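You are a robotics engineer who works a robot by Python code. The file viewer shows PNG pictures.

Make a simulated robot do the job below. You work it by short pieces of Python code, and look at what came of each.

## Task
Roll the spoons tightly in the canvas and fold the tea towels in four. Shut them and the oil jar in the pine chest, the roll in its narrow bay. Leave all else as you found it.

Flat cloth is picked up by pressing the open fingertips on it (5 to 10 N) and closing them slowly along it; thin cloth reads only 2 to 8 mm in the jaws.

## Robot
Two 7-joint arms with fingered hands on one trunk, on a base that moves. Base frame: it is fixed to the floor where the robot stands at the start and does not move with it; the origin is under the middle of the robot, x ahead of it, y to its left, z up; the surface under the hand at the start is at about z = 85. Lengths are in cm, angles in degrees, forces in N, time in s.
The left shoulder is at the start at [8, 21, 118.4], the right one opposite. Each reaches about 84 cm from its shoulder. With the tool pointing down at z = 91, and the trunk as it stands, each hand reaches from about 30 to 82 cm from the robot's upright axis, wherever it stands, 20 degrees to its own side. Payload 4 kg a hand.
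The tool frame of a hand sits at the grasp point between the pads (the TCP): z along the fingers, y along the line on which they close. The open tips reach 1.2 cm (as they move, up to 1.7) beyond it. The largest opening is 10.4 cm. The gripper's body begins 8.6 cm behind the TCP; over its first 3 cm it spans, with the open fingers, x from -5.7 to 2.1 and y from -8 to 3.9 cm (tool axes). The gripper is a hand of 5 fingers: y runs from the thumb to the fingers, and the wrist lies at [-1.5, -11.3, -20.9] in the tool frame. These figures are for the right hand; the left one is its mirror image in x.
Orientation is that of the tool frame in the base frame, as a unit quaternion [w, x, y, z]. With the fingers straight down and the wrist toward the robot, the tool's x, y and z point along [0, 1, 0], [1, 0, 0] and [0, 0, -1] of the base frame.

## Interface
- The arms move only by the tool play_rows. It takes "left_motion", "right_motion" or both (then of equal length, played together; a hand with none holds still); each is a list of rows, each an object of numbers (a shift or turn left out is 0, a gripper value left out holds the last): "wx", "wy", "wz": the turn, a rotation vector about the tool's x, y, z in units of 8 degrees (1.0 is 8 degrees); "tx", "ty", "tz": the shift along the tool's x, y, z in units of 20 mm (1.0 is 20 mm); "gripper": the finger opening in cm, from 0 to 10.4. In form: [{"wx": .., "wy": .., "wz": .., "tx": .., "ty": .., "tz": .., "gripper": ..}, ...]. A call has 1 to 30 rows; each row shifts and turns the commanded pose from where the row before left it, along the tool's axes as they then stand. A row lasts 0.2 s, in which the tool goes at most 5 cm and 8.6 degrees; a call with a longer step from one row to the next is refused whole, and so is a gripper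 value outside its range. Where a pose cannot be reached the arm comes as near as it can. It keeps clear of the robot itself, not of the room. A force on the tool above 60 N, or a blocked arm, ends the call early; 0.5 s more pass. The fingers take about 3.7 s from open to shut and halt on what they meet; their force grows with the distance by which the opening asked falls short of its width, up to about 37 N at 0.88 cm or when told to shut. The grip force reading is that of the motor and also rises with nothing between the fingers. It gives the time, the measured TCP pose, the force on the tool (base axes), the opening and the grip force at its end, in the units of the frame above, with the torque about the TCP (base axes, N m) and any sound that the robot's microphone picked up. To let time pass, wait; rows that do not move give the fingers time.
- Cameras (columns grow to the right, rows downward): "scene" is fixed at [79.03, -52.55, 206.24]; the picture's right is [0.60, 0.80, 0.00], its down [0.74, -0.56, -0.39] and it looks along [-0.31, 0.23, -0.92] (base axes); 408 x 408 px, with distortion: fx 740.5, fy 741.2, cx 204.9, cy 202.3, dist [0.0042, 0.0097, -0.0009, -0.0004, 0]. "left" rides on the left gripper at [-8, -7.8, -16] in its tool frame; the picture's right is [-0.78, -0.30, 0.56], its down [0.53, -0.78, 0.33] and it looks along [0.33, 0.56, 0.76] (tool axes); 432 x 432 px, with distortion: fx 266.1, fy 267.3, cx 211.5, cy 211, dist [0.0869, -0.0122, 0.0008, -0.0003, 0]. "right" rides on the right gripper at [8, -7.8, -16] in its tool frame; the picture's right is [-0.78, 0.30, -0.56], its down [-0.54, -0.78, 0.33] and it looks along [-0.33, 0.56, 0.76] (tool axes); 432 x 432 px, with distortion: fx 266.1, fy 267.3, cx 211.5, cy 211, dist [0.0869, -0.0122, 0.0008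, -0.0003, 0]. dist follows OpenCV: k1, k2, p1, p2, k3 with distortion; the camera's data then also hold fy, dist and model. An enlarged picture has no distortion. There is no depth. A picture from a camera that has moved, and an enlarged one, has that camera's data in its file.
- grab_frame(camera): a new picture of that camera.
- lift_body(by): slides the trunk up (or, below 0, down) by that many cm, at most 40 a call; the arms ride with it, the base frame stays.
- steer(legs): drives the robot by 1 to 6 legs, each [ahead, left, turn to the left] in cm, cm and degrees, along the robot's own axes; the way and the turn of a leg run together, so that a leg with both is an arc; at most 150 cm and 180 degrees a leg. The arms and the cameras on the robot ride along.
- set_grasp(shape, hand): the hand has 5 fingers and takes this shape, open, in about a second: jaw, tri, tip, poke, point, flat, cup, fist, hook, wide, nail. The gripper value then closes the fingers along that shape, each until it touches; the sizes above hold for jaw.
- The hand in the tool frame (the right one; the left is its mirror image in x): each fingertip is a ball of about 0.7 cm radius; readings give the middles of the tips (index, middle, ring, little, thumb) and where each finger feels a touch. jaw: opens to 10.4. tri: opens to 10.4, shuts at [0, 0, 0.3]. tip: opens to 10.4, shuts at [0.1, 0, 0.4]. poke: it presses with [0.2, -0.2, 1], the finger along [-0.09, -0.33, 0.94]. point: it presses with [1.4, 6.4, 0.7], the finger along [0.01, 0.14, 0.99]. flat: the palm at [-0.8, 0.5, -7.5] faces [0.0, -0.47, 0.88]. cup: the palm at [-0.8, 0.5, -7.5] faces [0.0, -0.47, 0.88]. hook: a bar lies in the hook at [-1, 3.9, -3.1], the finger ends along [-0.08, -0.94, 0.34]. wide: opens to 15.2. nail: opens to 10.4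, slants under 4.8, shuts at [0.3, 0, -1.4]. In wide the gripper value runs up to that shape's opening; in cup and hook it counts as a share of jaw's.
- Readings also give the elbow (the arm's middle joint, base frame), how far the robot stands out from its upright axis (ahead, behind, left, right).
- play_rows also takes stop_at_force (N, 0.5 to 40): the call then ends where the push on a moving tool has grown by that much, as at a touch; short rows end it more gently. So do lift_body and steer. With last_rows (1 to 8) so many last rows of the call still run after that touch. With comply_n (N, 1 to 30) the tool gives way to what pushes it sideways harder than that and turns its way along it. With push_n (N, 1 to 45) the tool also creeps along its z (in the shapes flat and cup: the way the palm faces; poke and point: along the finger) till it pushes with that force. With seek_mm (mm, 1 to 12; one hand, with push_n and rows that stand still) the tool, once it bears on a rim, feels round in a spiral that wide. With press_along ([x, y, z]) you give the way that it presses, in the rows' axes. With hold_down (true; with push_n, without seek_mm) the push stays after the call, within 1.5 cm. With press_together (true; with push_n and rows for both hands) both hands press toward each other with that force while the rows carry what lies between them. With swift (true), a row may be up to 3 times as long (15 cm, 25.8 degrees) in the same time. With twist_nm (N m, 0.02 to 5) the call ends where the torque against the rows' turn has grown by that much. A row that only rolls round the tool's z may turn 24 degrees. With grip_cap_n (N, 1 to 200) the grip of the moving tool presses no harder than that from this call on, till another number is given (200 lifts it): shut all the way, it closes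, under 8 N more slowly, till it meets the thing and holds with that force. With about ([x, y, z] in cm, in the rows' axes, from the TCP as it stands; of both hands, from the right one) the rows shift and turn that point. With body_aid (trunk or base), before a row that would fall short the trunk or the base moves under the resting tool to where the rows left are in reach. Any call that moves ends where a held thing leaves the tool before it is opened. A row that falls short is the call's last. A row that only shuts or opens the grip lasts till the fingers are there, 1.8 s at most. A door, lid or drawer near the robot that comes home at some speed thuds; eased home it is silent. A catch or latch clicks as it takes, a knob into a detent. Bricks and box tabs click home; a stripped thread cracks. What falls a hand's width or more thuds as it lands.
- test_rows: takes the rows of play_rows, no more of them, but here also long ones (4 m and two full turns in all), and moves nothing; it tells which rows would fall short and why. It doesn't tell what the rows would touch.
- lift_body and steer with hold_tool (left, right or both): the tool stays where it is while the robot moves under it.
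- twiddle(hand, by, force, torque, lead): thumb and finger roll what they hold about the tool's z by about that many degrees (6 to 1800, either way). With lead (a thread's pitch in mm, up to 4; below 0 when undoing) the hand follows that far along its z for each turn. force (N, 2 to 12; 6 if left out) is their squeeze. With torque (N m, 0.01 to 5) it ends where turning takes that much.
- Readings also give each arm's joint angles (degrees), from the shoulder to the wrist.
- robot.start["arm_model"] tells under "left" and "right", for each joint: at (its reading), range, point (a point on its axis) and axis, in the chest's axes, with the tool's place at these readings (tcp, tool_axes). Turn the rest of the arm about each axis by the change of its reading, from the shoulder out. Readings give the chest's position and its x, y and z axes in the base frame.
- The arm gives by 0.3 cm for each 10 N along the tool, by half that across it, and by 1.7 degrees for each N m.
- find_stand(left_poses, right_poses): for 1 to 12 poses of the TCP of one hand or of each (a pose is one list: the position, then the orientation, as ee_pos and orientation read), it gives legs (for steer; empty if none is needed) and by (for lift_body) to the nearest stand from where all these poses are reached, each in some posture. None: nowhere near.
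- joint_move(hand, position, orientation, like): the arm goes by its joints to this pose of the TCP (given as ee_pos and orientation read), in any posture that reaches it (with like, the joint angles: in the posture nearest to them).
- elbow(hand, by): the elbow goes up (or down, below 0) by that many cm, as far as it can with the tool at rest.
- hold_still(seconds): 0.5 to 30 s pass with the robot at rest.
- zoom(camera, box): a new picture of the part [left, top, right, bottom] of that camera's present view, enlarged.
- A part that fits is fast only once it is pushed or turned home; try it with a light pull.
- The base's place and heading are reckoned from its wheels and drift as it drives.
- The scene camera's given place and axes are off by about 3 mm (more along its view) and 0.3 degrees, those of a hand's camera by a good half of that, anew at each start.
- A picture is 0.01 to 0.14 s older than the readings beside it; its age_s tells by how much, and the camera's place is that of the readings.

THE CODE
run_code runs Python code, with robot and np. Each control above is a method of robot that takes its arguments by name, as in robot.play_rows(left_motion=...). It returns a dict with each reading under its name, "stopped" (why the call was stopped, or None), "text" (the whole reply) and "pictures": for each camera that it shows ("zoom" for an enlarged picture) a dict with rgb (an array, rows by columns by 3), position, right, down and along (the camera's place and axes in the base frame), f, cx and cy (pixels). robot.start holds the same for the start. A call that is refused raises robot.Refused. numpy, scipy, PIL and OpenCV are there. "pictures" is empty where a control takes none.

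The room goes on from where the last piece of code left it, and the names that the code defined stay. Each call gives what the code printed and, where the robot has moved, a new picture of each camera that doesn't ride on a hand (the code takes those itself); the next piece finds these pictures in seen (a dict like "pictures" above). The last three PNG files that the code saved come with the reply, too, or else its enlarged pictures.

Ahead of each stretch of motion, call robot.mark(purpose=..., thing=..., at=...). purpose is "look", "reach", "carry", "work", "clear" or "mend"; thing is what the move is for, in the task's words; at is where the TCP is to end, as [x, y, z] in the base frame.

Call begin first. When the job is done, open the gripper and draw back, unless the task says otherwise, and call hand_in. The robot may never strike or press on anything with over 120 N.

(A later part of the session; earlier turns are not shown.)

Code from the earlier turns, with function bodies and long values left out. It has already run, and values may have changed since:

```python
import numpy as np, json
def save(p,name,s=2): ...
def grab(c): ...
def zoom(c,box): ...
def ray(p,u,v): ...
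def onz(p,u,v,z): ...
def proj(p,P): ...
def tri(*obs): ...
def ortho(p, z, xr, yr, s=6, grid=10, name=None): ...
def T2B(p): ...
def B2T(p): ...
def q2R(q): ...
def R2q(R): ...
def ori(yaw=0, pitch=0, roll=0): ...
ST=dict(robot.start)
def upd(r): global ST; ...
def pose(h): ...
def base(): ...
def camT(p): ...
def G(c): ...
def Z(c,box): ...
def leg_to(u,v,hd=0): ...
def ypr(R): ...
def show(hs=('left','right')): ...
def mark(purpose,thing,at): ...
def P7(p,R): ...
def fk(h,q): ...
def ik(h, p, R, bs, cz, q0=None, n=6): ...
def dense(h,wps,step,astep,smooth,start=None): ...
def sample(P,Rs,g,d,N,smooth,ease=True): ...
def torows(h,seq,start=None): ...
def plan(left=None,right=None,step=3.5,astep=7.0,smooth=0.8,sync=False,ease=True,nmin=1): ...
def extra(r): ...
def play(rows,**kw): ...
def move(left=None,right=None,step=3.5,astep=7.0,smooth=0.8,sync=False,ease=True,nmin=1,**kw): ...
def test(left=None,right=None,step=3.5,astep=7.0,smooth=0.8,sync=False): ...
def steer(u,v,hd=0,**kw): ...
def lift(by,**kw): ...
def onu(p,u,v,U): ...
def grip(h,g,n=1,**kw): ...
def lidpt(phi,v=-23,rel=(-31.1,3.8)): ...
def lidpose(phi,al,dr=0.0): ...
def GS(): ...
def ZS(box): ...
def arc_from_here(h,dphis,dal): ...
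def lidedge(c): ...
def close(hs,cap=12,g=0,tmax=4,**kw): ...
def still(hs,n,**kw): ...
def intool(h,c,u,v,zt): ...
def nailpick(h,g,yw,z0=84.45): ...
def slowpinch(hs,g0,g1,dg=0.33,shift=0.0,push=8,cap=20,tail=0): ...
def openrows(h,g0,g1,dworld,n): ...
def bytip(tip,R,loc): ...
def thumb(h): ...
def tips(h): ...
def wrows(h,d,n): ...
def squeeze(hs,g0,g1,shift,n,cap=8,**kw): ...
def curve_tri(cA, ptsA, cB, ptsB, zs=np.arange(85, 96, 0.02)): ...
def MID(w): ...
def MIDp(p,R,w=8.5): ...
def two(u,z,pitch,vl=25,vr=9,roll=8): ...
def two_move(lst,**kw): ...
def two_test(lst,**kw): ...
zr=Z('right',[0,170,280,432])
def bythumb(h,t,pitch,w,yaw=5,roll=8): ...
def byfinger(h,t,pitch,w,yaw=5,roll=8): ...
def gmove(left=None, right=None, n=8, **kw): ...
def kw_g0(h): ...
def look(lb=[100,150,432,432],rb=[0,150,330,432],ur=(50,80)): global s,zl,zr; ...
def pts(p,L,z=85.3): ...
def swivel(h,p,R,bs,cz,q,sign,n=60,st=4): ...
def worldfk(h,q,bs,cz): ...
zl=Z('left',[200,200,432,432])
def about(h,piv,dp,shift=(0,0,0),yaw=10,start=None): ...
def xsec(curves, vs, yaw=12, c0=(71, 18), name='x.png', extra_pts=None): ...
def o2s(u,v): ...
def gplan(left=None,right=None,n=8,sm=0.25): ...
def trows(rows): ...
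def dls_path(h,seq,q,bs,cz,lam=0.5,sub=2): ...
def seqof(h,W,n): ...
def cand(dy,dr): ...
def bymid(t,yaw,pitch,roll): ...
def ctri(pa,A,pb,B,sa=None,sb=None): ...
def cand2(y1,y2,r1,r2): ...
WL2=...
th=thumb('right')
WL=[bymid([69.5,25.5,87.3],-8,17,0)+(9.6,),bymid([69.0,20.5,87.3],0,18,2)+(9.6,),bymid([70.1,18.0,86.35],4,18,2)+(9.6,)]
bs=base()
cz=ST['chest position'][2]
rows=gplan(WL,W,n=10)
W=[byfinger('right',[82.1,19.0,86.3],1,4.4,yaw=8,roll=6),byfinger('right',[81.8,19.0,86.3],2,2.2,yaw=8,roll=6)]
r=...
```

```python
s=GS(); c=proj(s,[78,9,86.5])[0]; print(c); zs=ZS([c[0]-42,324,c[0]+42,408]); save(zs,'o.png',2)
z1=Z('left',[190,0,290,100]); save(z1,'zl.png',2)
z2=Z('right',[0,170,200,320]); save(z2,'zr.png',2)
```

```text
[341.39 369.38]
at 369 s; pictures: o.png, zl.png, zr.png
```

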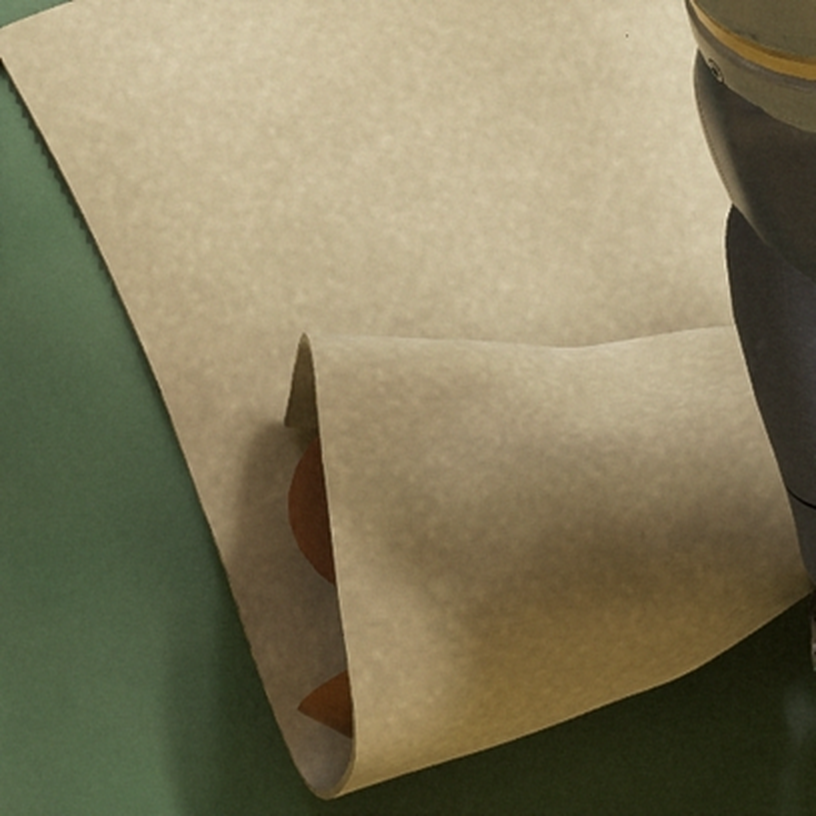

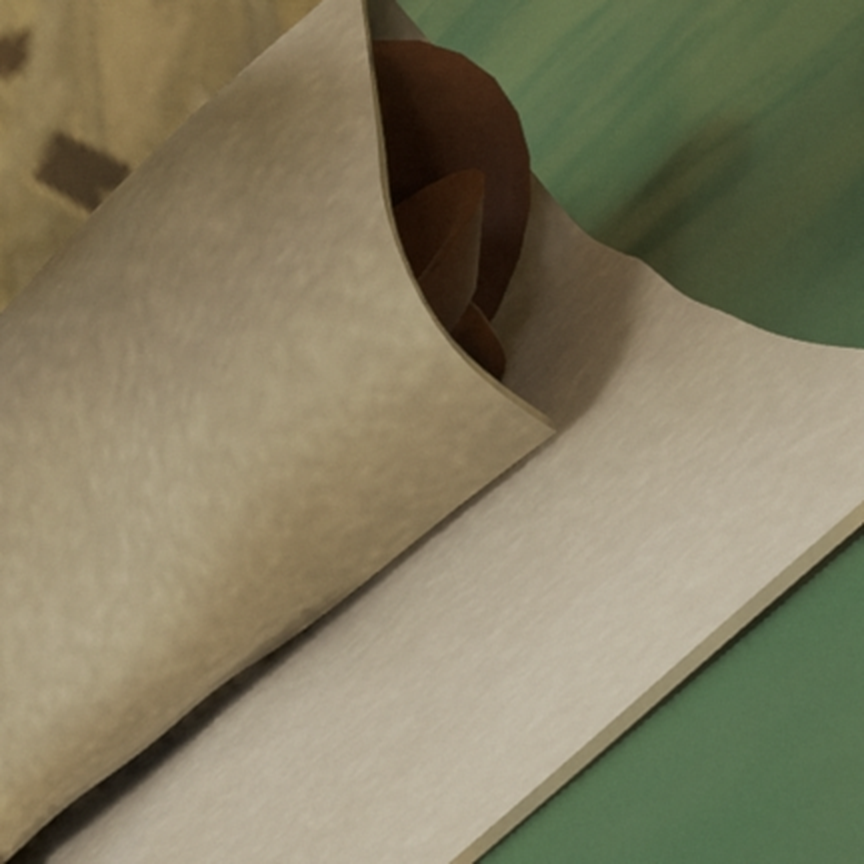

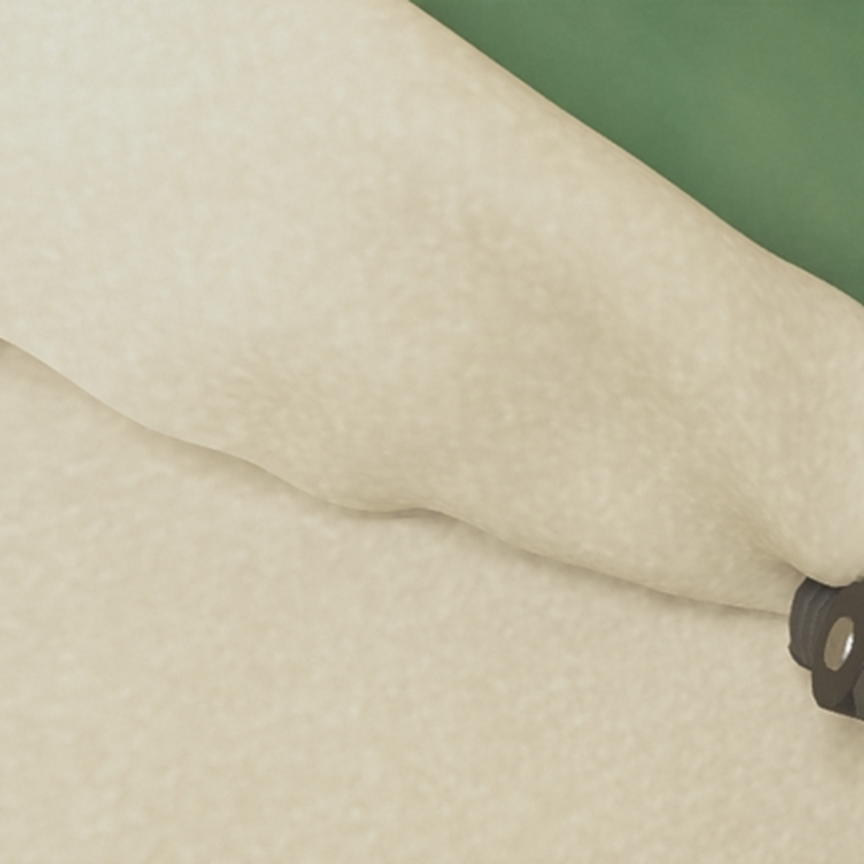

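```python
W=[bythumb('right',[76.3,18.0,86.45],1,5.0,yaw=7,roll=6),bythumb('right',[74.6,16.2,86.55],1,7.9,yaw=6,roll=6),bythumb('right',[74.2,13.0,86.5],0,8.7,yaw=5,roll=6),bythumb('right',[74.3,10.6,86.35],0,8.7,yaw=5,roll=6)]
rows=gplan(None,W,n=16)
if trows(rows):
    mark('reach','canvas with the spoons',W[-1][0]); r=play(rows); show(['right']); print(tips('right').round(1))
    W=[byfinger('right',[83.9,11.4,86.25],0,6.6,yaw=5,roll=6),byfinger('right',[83.7,11.5,86.25],0,4.8,yaw=6,roll=6),byfinger('right',[83.6,11.6,86.25],1,3.1,yaw=7,roll=6)]
    mark('work','canvas with the spoons',W[-1][0])
    r=play(gplan(None,W,n=13),grip_cap_n=10)
    if not r['stopped']: r=still('right',2)
show(); print(tips('right').round(1))
look(lb=[0,0,332,332],rb=[0,70,362,432],ur=(60,90))
```

```text
| right joints allow a turn about the tool's z of: [70.0, -70.0]
right p [79.33 10.98 86.46] ypr [4.9 0.2 5.8] F [-0.8 -0.   0.3] w 8.83 gf 0.1 elb [ 41.  -6. 107.] J [4.2, 37.0, -33.0, 55.2, 11.5, -50.6, 22.1]
base [15.87 17.55 -0.02] chest z 131.54 t 373.0 stopped None
[[84.3 12.  86.1]
 [84.4 10.4 86. ]
 [84.7  8.6 86.2]
 [84.7  7.  87.5]
 [74.3 10.6 86. ]]
  | right joints allow a turn about the tool's z of: [70.0, -60.0]
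  | right joints allow a turn about the tool's z of: [70.0, -60.0]
left p [60.69 16.51 80.18] ypr [ 3.9 19.5  1.9] F [0.  0.  8.9] w 0.0 gf 0.1 elb [ 34.  44. 104.] J [16.9, 22.0, -95.6, 72.6, -37.2, -69.8, 96.7]
right p [81.35 11.24 86.64] ypr [7.2 1.  5.9] F [-0.8 -1.6  0.1] w 2.89 gf 1.3 elb [ 42.  -5. 108.] J [2.9, 40.7, -32.5, 49.1, 15.2, -47.3, 18.1]
base [15.87 17.55 -0.02] chest z 131.54 t 377.2 stopped None
[[83.2 12.2 86.3]
 [83.4 10.4 86.2]
 [83.4  8.7 86.3]
 [83.7  7.1 87.5]
 [79.  11.1 86.3]]
at 377 s; pictures: scene, zl.png, zr.png, o.png
```

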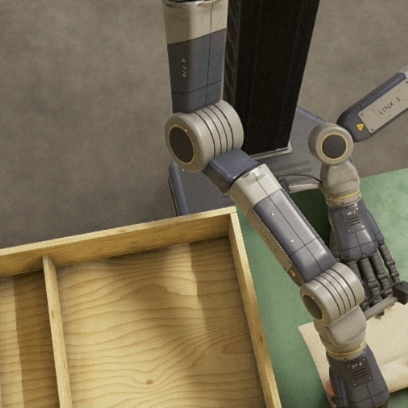

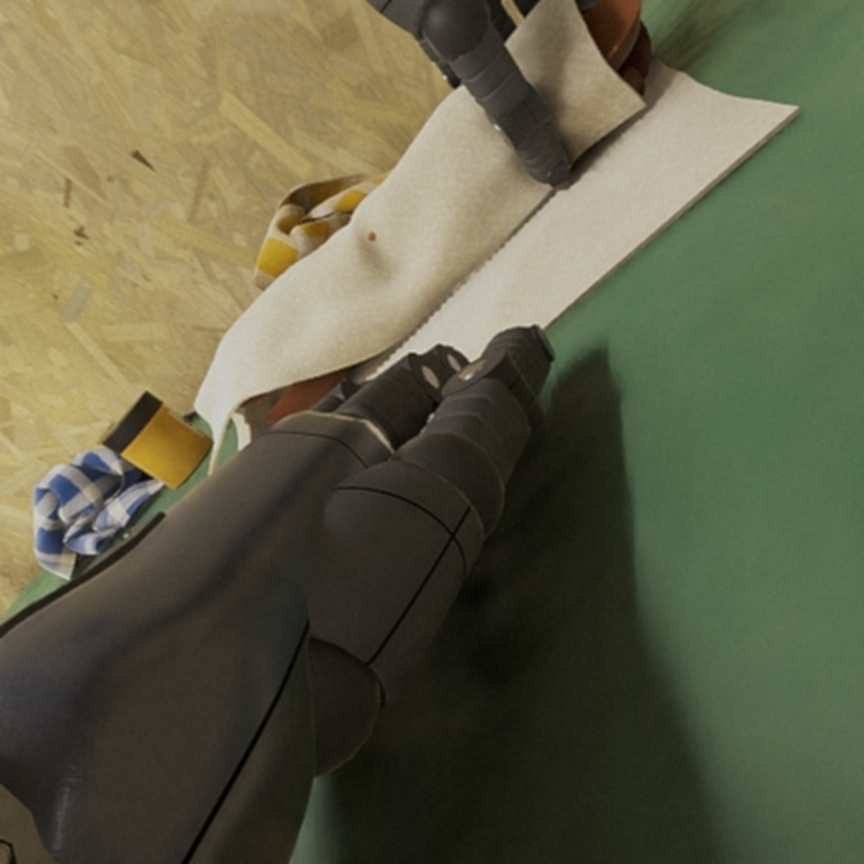

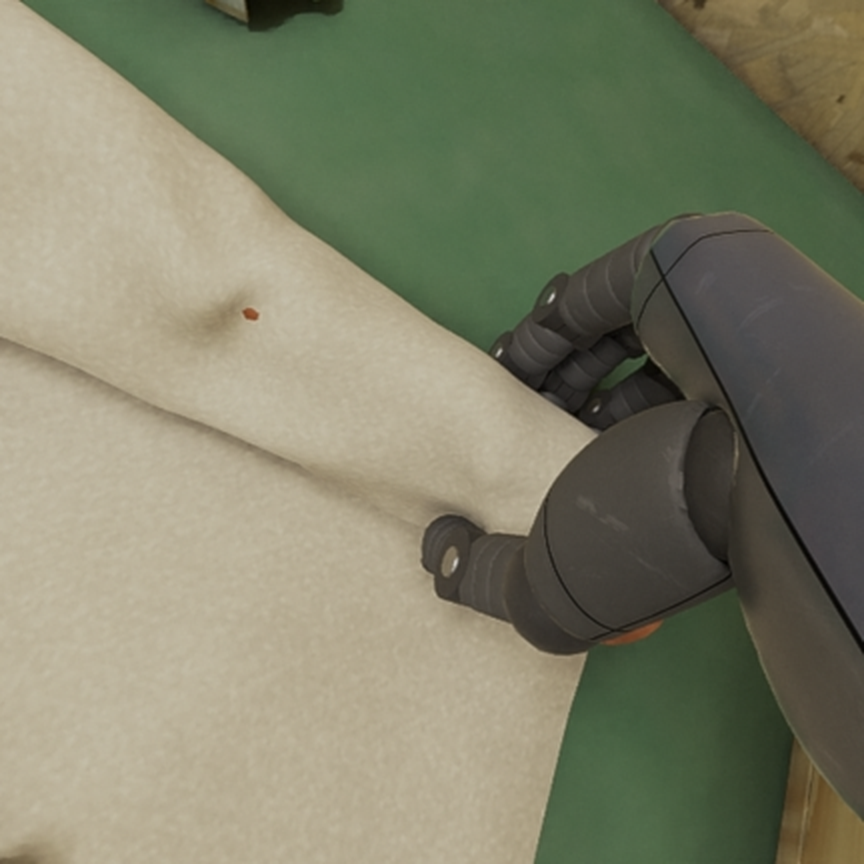

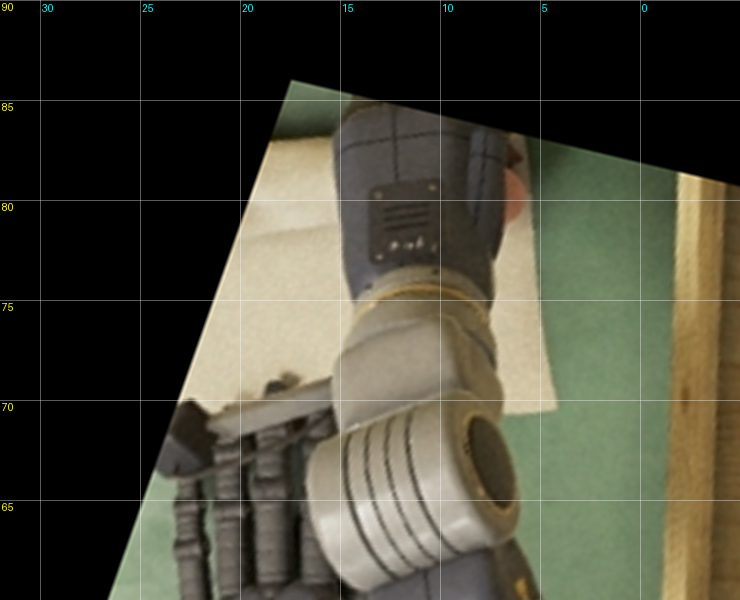

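```python
p,R=pose('left')
WL=[(p+[-0.5,1.0,2.5],R),(np.array([63,27,87.]),ori(4,15,-3)),(np.array([73.5,28.5,94.5]),ori(5,8,-10))]
bs=base(); cz=ST['chest position'][2]
print(dls_path('left',seqof('left',WL,12),ST['left_joint angles'],bs,cz)[[3,7,11]].round(0))
rows=plan(WL,None,step=3,astep=5)
if trows(rows):
    mark('reach','canvas with the spoons',WL[-1][0]); r=play(rows)
    r=upd(robot.set_grasp(shape='jaw',hand='left')); extra(r)
show(); print(tips('left').round(1))
l=G('left'); save(l,'l.png'); ortho(l,86,(62,92),(10,40),26,2,'o.png')
r=G('right'); save(r,'r.png')
```

```text
[[  25.   22. -100.   79.  -36.  -71.   92.]
 [  56.   36. -117.   96.  -20.  -61.   84.]
 [  41.   51.  -91.   88.   16.  -56.   67.]]
  | left joints allow a turn about the tool's z of: [40.0, -150.0]
left p [73.5  28.66 93.72] ypr [ 5.2  6.7 -9.9] F [-1.5  0.2  1.4] w 9.73 gf 0.1 elb [ 40.  56. 113.] J [41.6, 52.0, -92.6, 88.1, 17.0, -56.0, 68.4]
right p [81.38 11.28 86.61] ypr [7.1 0.9 5.9] F [-1.  -0.2 -1.5] w 2.67 gf 0.4 elb [ 42.  -5. 108.] J [3.0, 40.6, -32.5, 49.4, 15.1, -47.3, 18.2]
base [15.87 17.55 -0.02] chest z 131.58 t 381.3 stopped None
[[79.4 28.6 94.3]
 [79.6 30.1 93.8]
 [79.7 32.  94.2]
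 [78.7 33.8 95.7]
 [68.3 27.3 93. ]]
at 381 s; pictures: scene, l.png, o.png, r.png
```

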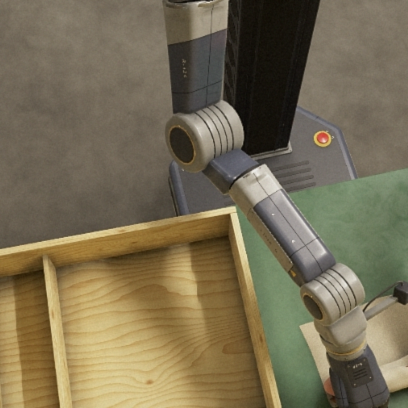

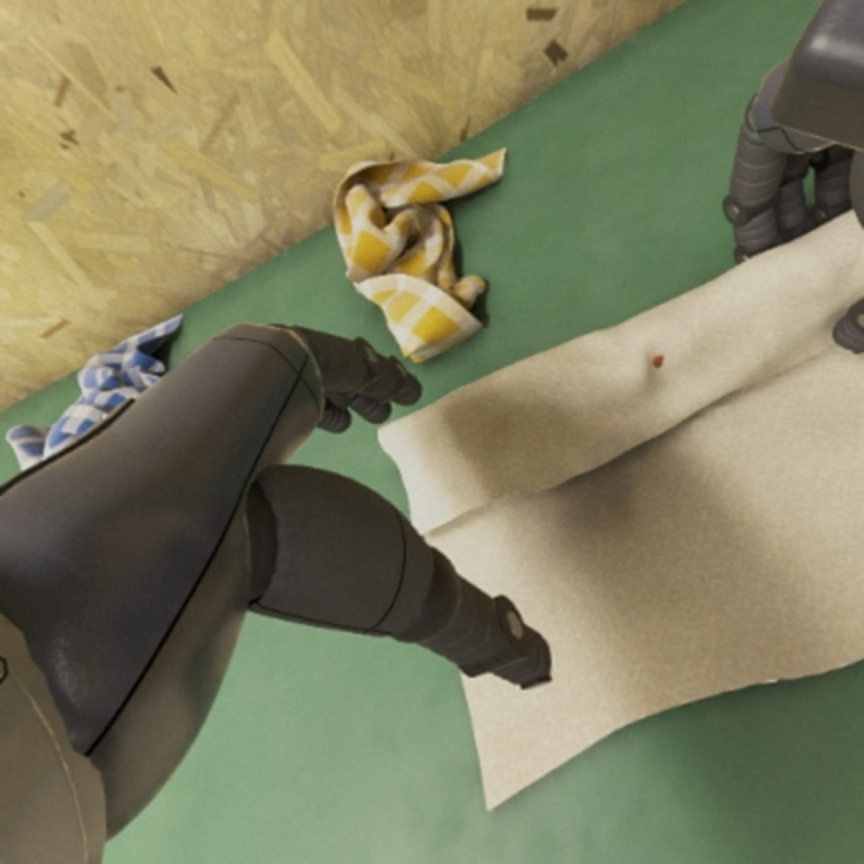

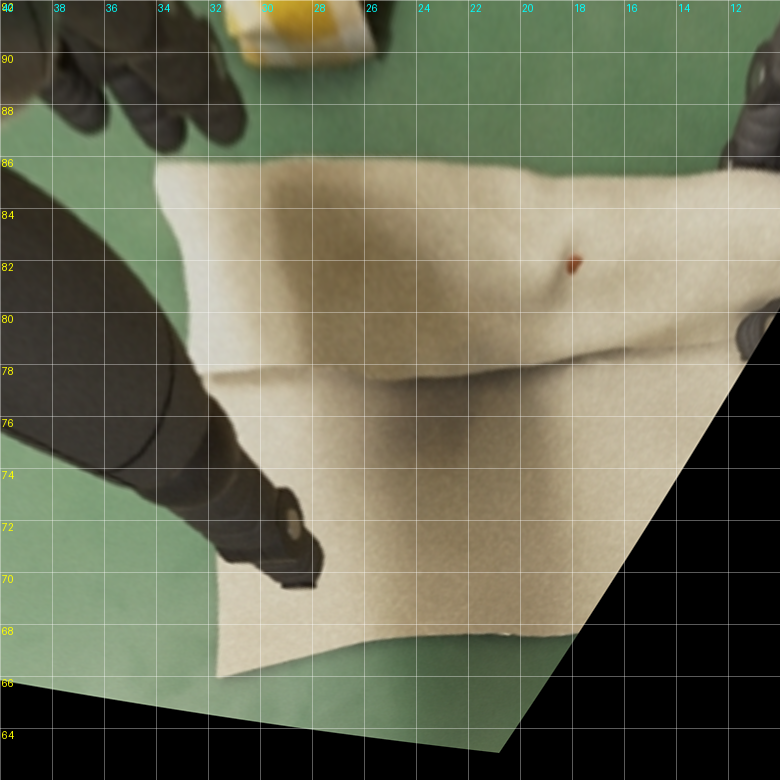

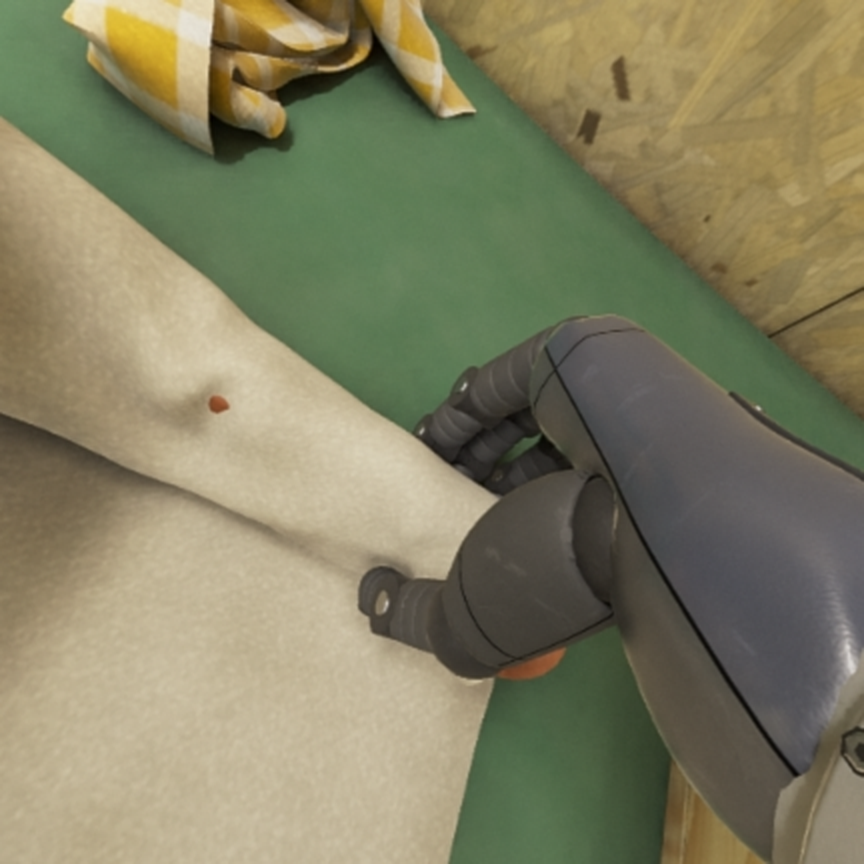

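```python
a=bythumb('left',[74.6,26.2,86.3],0,8.7,yaw=4,roll=10)
W=[(a[0]+[-1.5,0.6,5.0],ori(4,3,-10),8.7),(a[0]+[0,0,2.0],a[1],8.7),a]
rows=plan(W,None,step=2.0)
if trows(rows):
    mark('reach','canvas with the spoons',a[0]); r=play(rows); show(['left']); print(tips('left').round(1))
    W=[byfinger('left',[84.1,26.9,86.25],0,6.6,yaw=4,roll=10),byfinger('left',[83.7,26.9,86.25],0,4.8,yaw=4,roll=10),byfinger('left',[83.3,26.9,86.25],0,3.4,yaw=4,roll=10)]
    mark('work','canvas with the spoons',W[-1][0])
    r=play(gplan(W,None,n=12),grip_cap_n=9)
    if not r['stopped']: r=still('left',2)
show(); print(tips('left').round(1),tips('right').round(1))
look(lb=[70,70,432,432],rb=[0,70,362,432],ur=(60,90))
```

```text
| left joints allow a turn about the tool's z of: [20.0, -70.0]
left p [79.78 26.47 86.68] ypr [  3.7   0.  -10. ] F [-0.1  0.2  2. ] w 8.57 gf 0.0 elb [ 46.  50. 114.] J [22.9, 54.8, -86.3, 57.4, 31.9, -42.8, 59.1]
base [15.87 17.55 -0.02] chest z 131.54 t 384.0 stopped None
[[84.8 26.1 86.3]
 [84.8 27.8 86.1]
 [84.6 29.5 86.2]
 [84.6 31.2 87.5]
 [74.6 25.9 86.4]]
  | left_touch: [-, -, -, -, [-0.16, -1.19, 0.18]] / left joints allow a turn about the tool's z of: [20.0, -70.0]
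  | left_touch: [-, -, -, -, [-0.24, -1.37, 0.26]] / left joints allow a turn about the tool's z of: [20.0, -70.0]
left p [80.91 26.86 86.65] ypr [  4.3  -0.  -10. ] F [-1.3  0.3  2.4] w 3.01 gf 1.8 elb [ 46.  49. 114.] J [21.2, 55.6, -85.2, 53.9, 33.7, -41.6, 57.5]
right p [81.37 11.26 86.66] ypr [7.1 0.9 5.9] F [-1.  -0.2 -0.7] w 2.65 gf 0.2 elb [ 42.  -5. 108.] J [3.0, 40.6, -32.5, 49.5, 15.1, -47.5, 18.2]
base [15.87 17.55 -0.02] chest z 131.54 t 387.9 stopped None
[[83.3 26.4 86.3]
 [83.1 28.  86.1]
 [82.6 29.6 86.2]
 [82.8 31.4 87.1]
 [78.7 26.7 86.3]] [[83.2 12.2 86.3]
 [83.4 10.4 86.1]
 [83.2  8.7 86.3]
 [83.5  7.2 87.4]
 [79.  11.  86.4]]
at 388 s; pictures: scene, zl.png, zr.png, o.png
```

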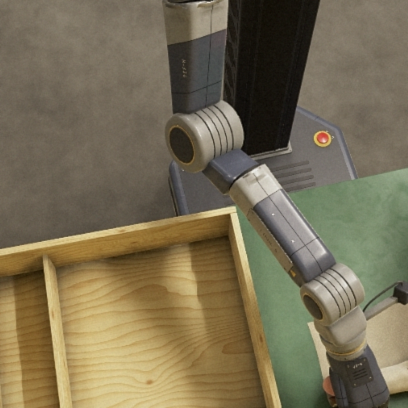

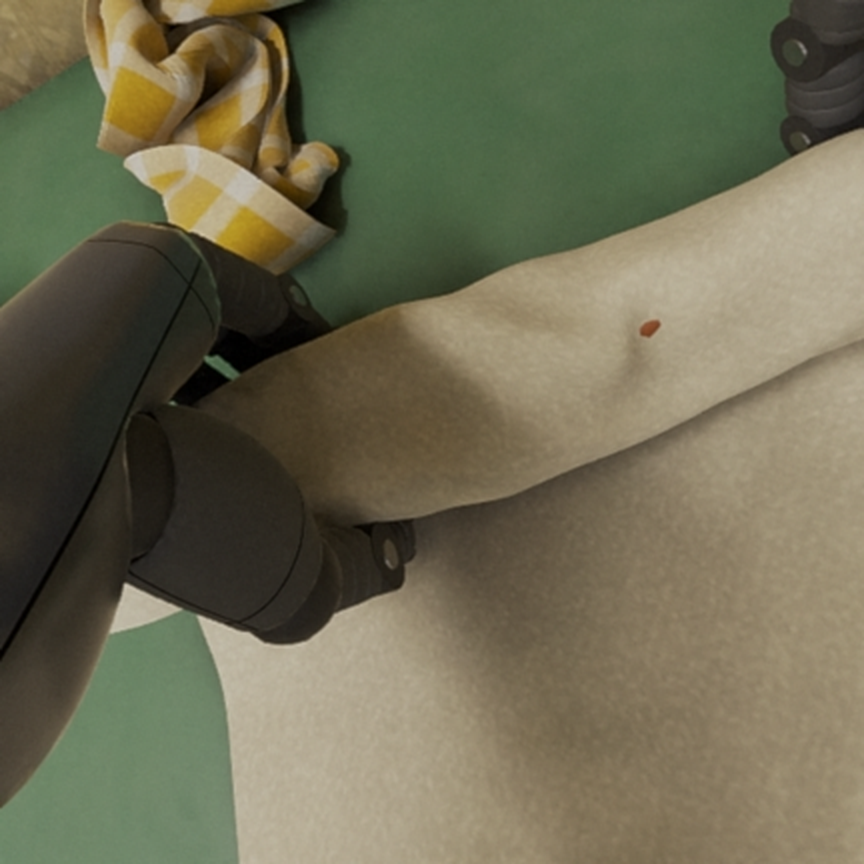

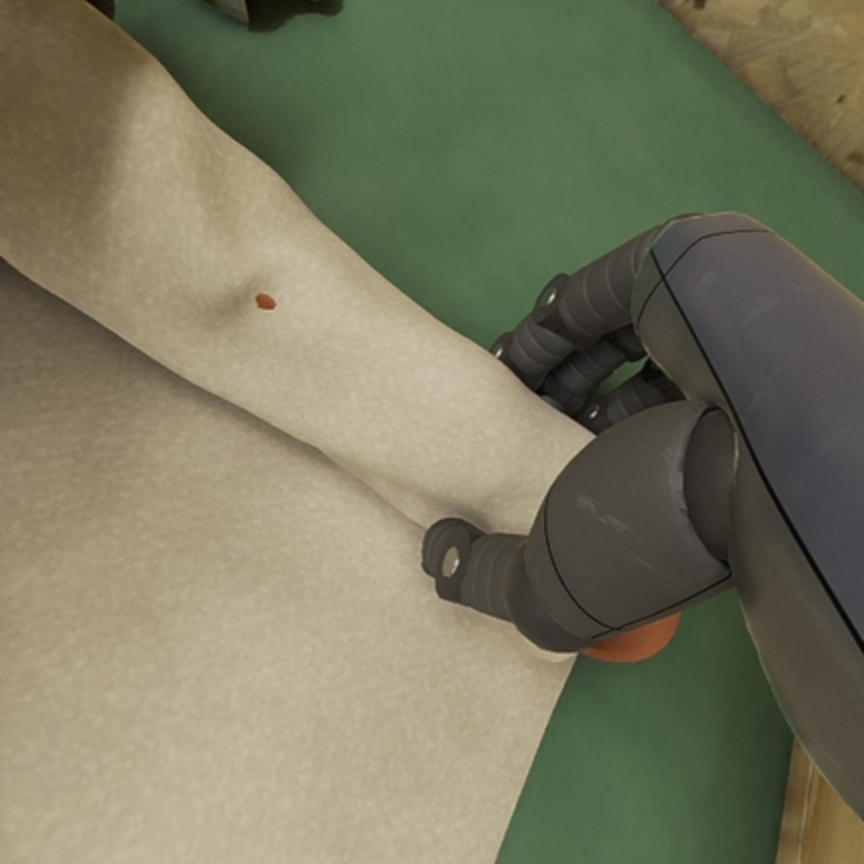

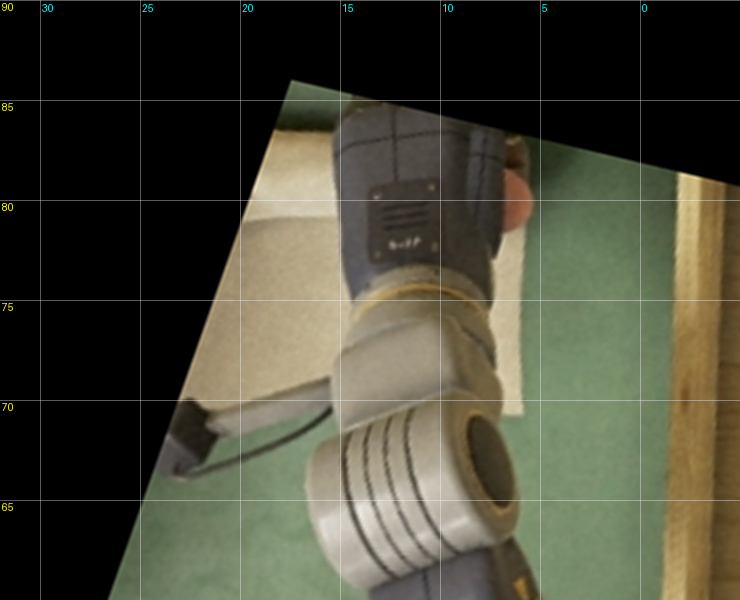

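```python
def span(h,f,t,v,yaw=3,roll=None):
    # finger tips at (u,z)=f, thumb at (u,z)=t
    roll=roll if roll is not None else (10 if h=='left' else 6)
    du,dz=f[0]-t[0],f[1]-t[1]; w=np.hypot(du,dz)-1.45; pit=np.degrees(np.arctan2(dz+0.12,du))
    return byfinger(h,[f[0],v,f[1]],pit,round(float(w),2),yaw=yaw,roll=roll)
S1=[((82.9,87.1),(78.2,86.3)),((82.1,88.0),(76.9,86.35)),((81.0,88.7),(75.4,86.4))]
WL=[span('left',(f[0]-0.2,f[1]),(t[0]-0.3,t[1]),26.9,yaw=3) for f,t in S1]
WR=[span('right',f,t,11.4,yaw=y) for (f,t),y in zip(S1,(6,4,3))]
rows=gplan(WL,WR,n=9)
if trows(rows):
    mark('work','canvas with the spoons',(WL[-1][0]+WR[-1][0])/2); r=play(rows)
show(); print(tips('left').round(1),tips('right').round(1))
look(lb=[70,70,432,432],rb=[0,70,362,432],ur=(60,90))
```

```text
| left joints allow a turn about the tool's z of: [340.0, -150.0] / right joints allow a turn about the tool's z of: [140.0, -140.0]
left p [77.82 26.77 87.85] ypr [  2.7  23.1 -10.2] F [ 0.4 -0.6  1.9] w 4.67 gf 0.0 elb [ 37.  51. 108.] J [36.8, 37.2, -88.2, 71.6, -19.8, -35.0, 81.6]
right p [78.09 11.23 87.83] ypr [ 2.8 23.6  6.4] F [0.9 0.6 1.1] w 4.41 gf 0.0 elb [ 32.  -5. 103.] J [5.3, 18.3, -29.0, 69.5, -16.7, -27.7, 36.1]
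base [15.87 17.55 -0.02] chest z 131.62 t 390.2 stopped None
[[80.7 26.2 88.7]
 [80.9 28.  88.5]
 [80.7 29.6 88.6]
 [80.4 31.3 89.6]
 [75.1 26.7 86.3]] [[80.9 12.  88.8]
 [81.1 10.3 88.6]
 [81.1  8.6 88.7]
 [80.9  7.1 89.8]
 [75.4 11.2 86.4]]
at 390 s; pictures: scene, zl.png, zr.png, o.png
```

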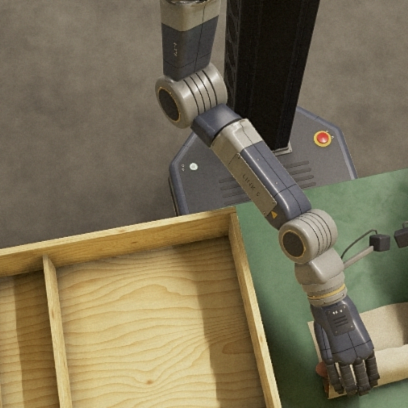

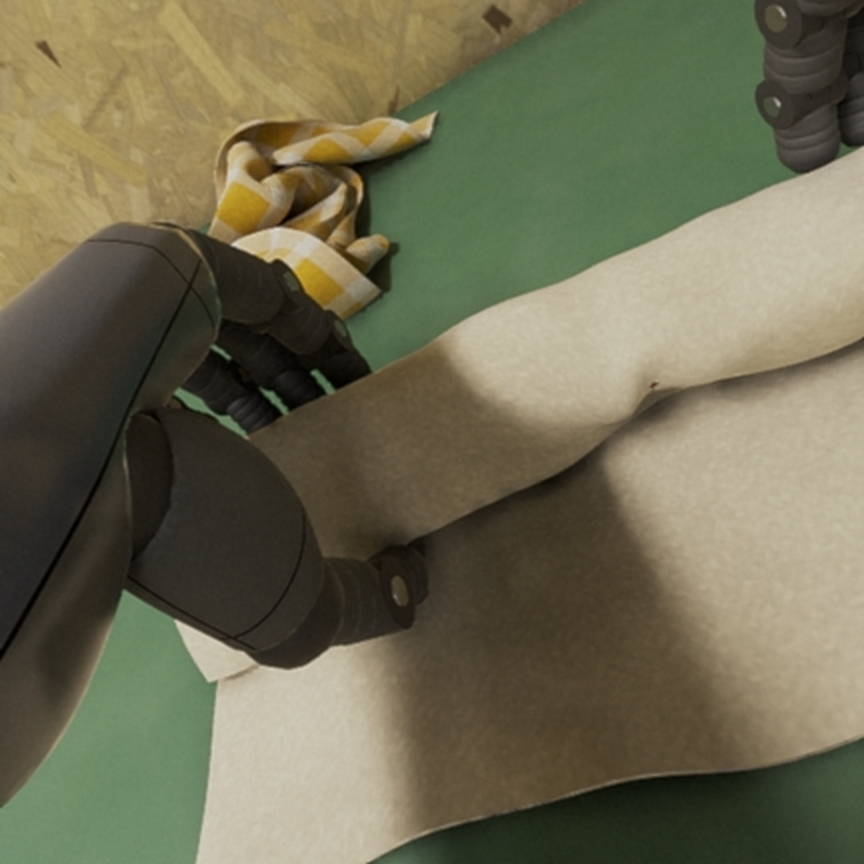

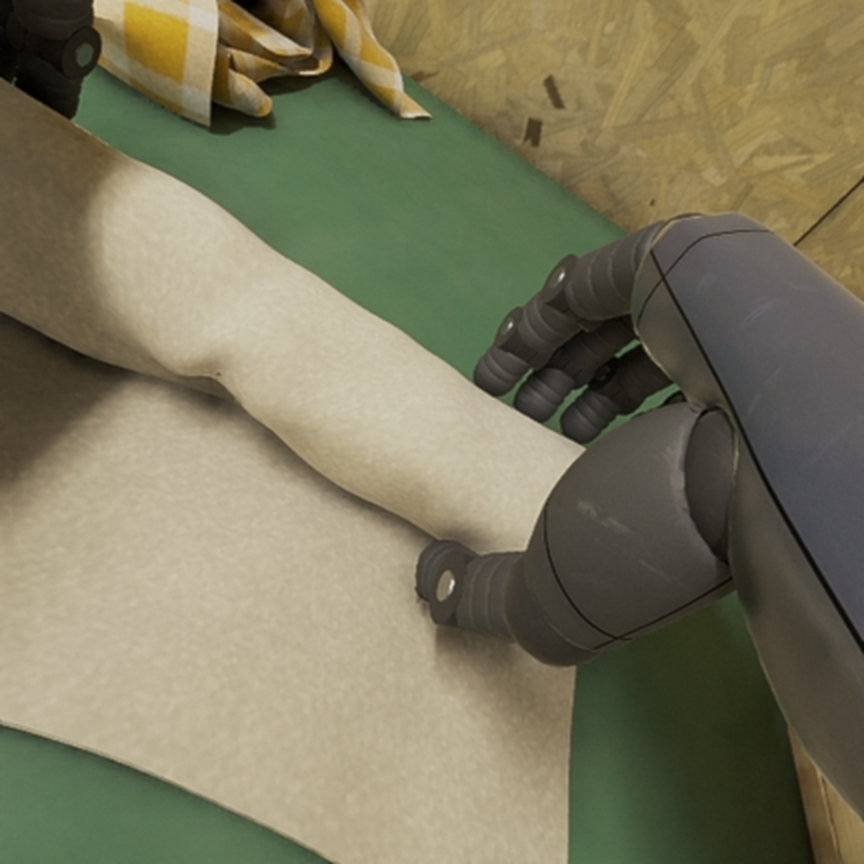

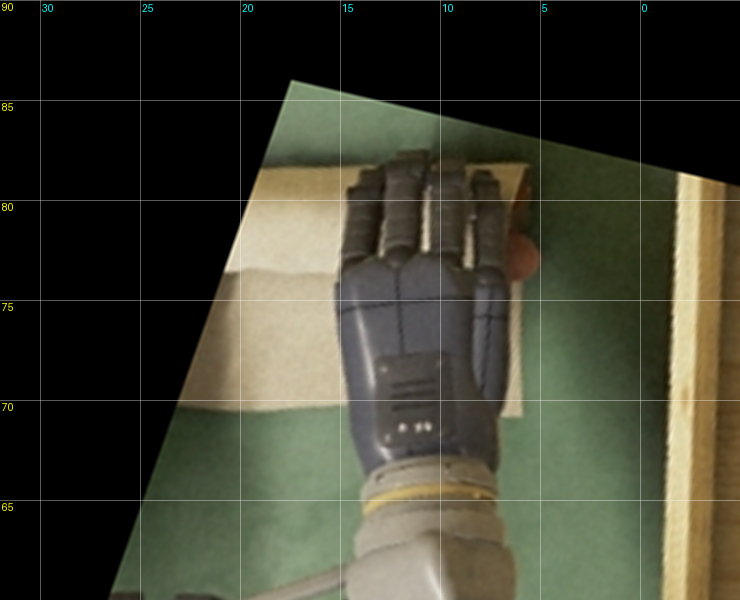

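```python
sp=dict(s); sp['nosc']=1
C=[(zl,[(250,432),(370,375),(440,335),(500,302),(570,278),(640,248),(720,210),(800,175),(862,147)],'red'),(zl,[(215,682),(255,667)],'orange'),(zl,[(425,540),(500,500),(560,472),(620,425),(660,395),(760,372),(862,340)],'orange'),
   (zr,[(0,80),(80,125),(150,168),(220,205),(280,255),(400,325),(470,380),(580,445)],'blue'),(zr,[(0,312),(100,360),(215,385),(300,455),(380,505),(440,540)],'cyan'),
   (sp,[o2s(81.6,19),o2s(81.8,14),o2s(81.8,6)],'black'),(sp,[o2s(76.4,20.5),o2s(76.3,15)],'gray')]
xsec(C,[26,17,12],yaw=0,c0=(79,18))
pts(zl,[(215,682),(255,667),(425,540),(500,500),(560,472),(200,860),(420,835),(640,778),(860,738)],85.4)
```

```text
(215, 682) [74.7 33.1 85.4]
(255, 667) [74.6 31.7 85.4]
(425, 540) [76.5 25.9 85.4]
(500, 500) [76.8 23.5 85.4]
(560, 472) [76.9 21.6 85.4]
(200, 860) [70.4 33.1 85.4]
(420, 835) [69.6 27.4 85.4]
(640, 778) [69.4 22.7 85.4]
(860, 738) [69.1 18.9 85.4]
at 390 s; pictures: x.png
```

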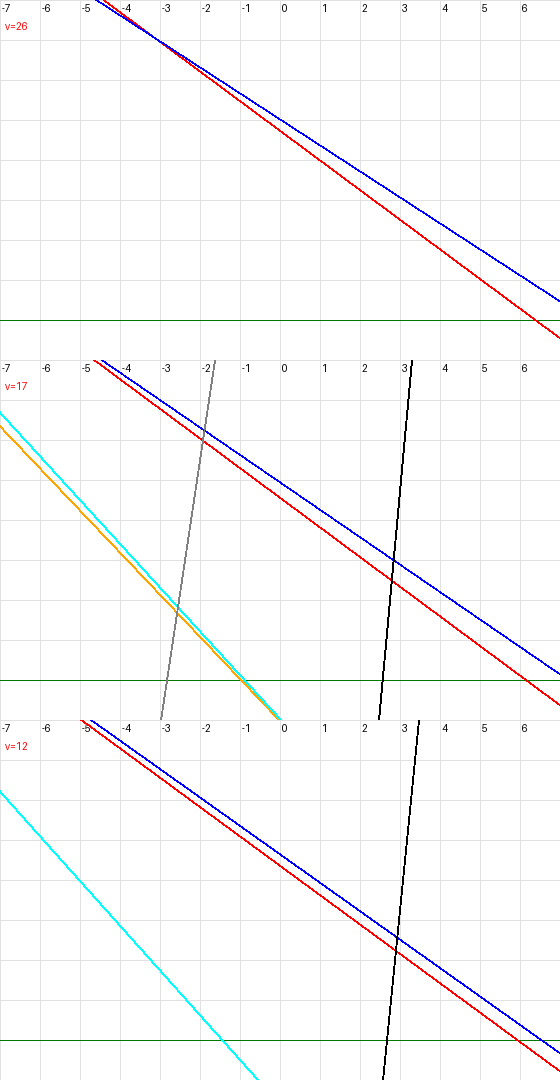

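```python
WL=[span('left',(80.8,88.6),(72.3,86.4),26.9,yaw=2)]
WR=[span('right',(81.0,88.55),(72.6,86.45),11.4,yaw=2)]
rows=gplan(WL,WR,n=6)
if trows(rows):
    mark('work','canvas with the spoons',(WL[-1][0]+WR[-1][0])/2); r=play(rows)
show(); print(tips('left').round(1),tips('right').round(1))
look(lb=[70,70,432,432],rb=[0,0,362,362],ur=(60,90))
```

```text
| left joints allow a turn about the tool's z of: [130.0, -130.0] / right joints allow a turn about the tool's z of: [120.0, -120.0]
left p [76.44 26.86 87.83] ypr [ 2.1 15.3 -9.7] F [-0.6 -0.8  2.6] w 7.13 gf 0.2 elb [ 39.  53. 110.] J [37.0, 42.5, -91.1, 74.4, -2.5, -40.2, 73.4]
right p [76.77 11.27 87.82] ypr [ 1.9 14.5  5.9] F [-0.2 -1.3 -0.6] w 7.31 gf 0.1 elb [ 33.  -5. 103.] J [5.2, 21.1, -30.1, 71.8, -8.2, -40.6, 31.1]
base [15.87 17.55 -0.02] chest z 131.62 t 392.0 stopped None
[[80.7 26.4 88.7]
 [80.7 28.  88.4]
 [80.7 29.7 88.6]
 [80.5 31.5 89.5]
 [72.2 26.6 86.4]] [[81.  12.1 88.6]
 [81.2 10.4 88.4]
 [81.1  8.7 88.6]
 [81.1  7.  89.7]
 [72.6 11.2 86.4]]
at 392 s; pictures: scene, zl.png, zr.png, o.png
```

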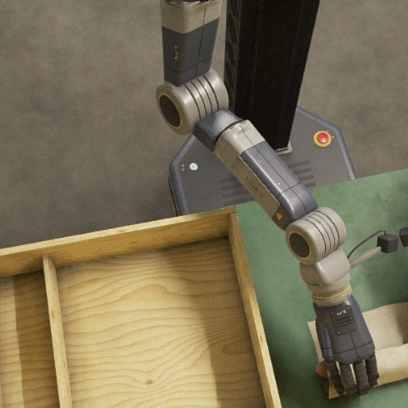

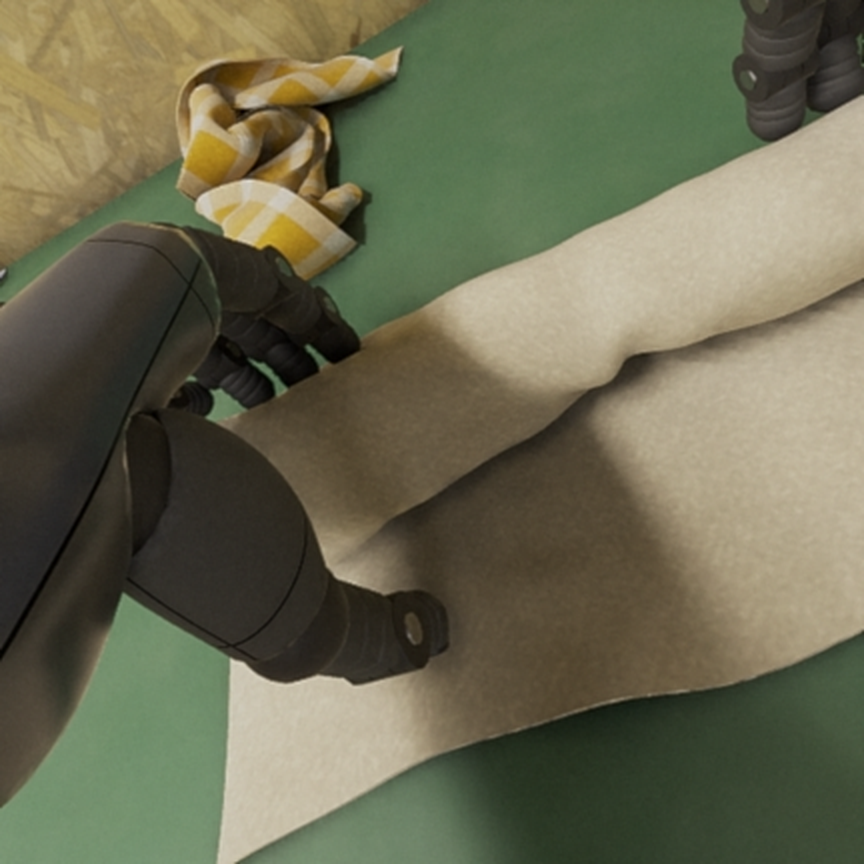

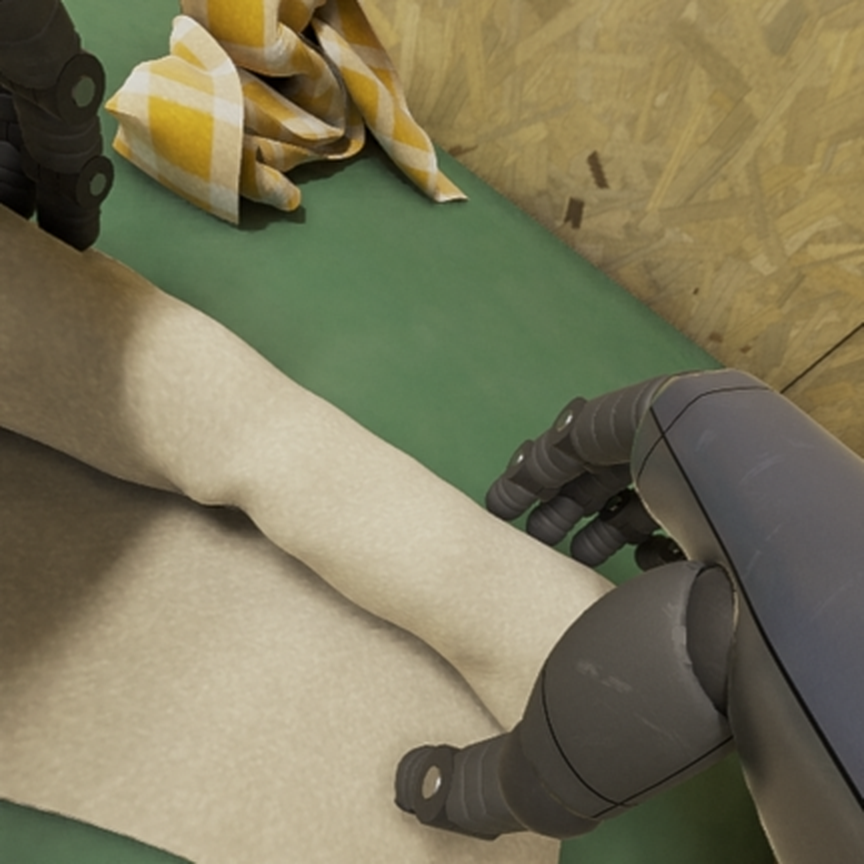

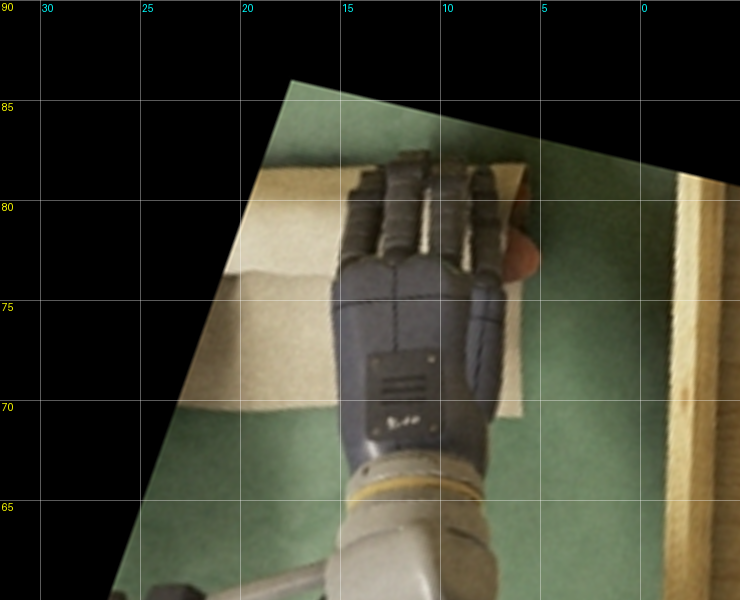

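```python
def stroke(path,vl=25.7,vr=10.1,yaw=1,w=8.8,pit=None,dl=-0.1):
    pit=pit or [0]*len(path)
    return ([byfinger('left',[u+dl,vl,z],p,w,yaw=yaw,roll=10) for (u,z),p in zip(path,pit)],[byfinger('right',[u,vr,z],p,w,yaw=yaw,roll=6) for (u,z),p in zip(path,pit)])
WL,WR=stroke([(82.6,88.2),(82.9,86.6),(81.7,86.9),(80.6,87.7),(79.3,88.3)],pit=[6,0,1,4,6])
rows=gplan(WL,WR,n=15)
if trows(rows):
    mark('work','canvas with the spoons',(WL[-1][0]+WR[-1][0])/2); r=play(rows,stop_at_force=20)
show(); print(tips('left').round(1),tips('right').round(1))
look(lb=[70,70,432,432],rb=[0,70,362,432],ur=(58,88))
```

```text
| left joints allow a turn about the tool's z of: [50.0, -120.0] / right joints allow a turn about the tool's z of: [120.0, -120.0]
left p [74.17 25.67 88.18] ypr [  0.9   6.  -10.2] F [-1.3  0.4  2.7] w 8.66 gf 0.0 elb [ 41.  53. 112.] J [35.2, 48.8, -93.7, 77.0, 14.9, -46.5, 68.5]
right p [74.19  9.98 88.15] ypr [1.1 5.9 5.9] F [-0.6  1.7  0.8] w 8.94 gf 0.1 elb [ 33.  -5. 103.] J [6.8, 21.5, -29.6, 76.3, -1.5, -53.2, 26.1]
base [15.87 17.55 -0.02] chest z 131.6 t 395.6 stopped None
[[79.3 25.1 88.6]
 [79.3 26.8 88.1]
 [79.3 28.3 88.3]
 [79.  30.1 89.5]
 [69.1 25.5 87.3]] [[79.3 10.7 88.4]
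 [79.3  9.  88.3]
 [79.4  7.4 88.5]
 [79.4  5.6 89.8]
 [69.1  9.9 87.3]]
at 396 s; pictures: scene, zl.png, zr.png, o.png
```

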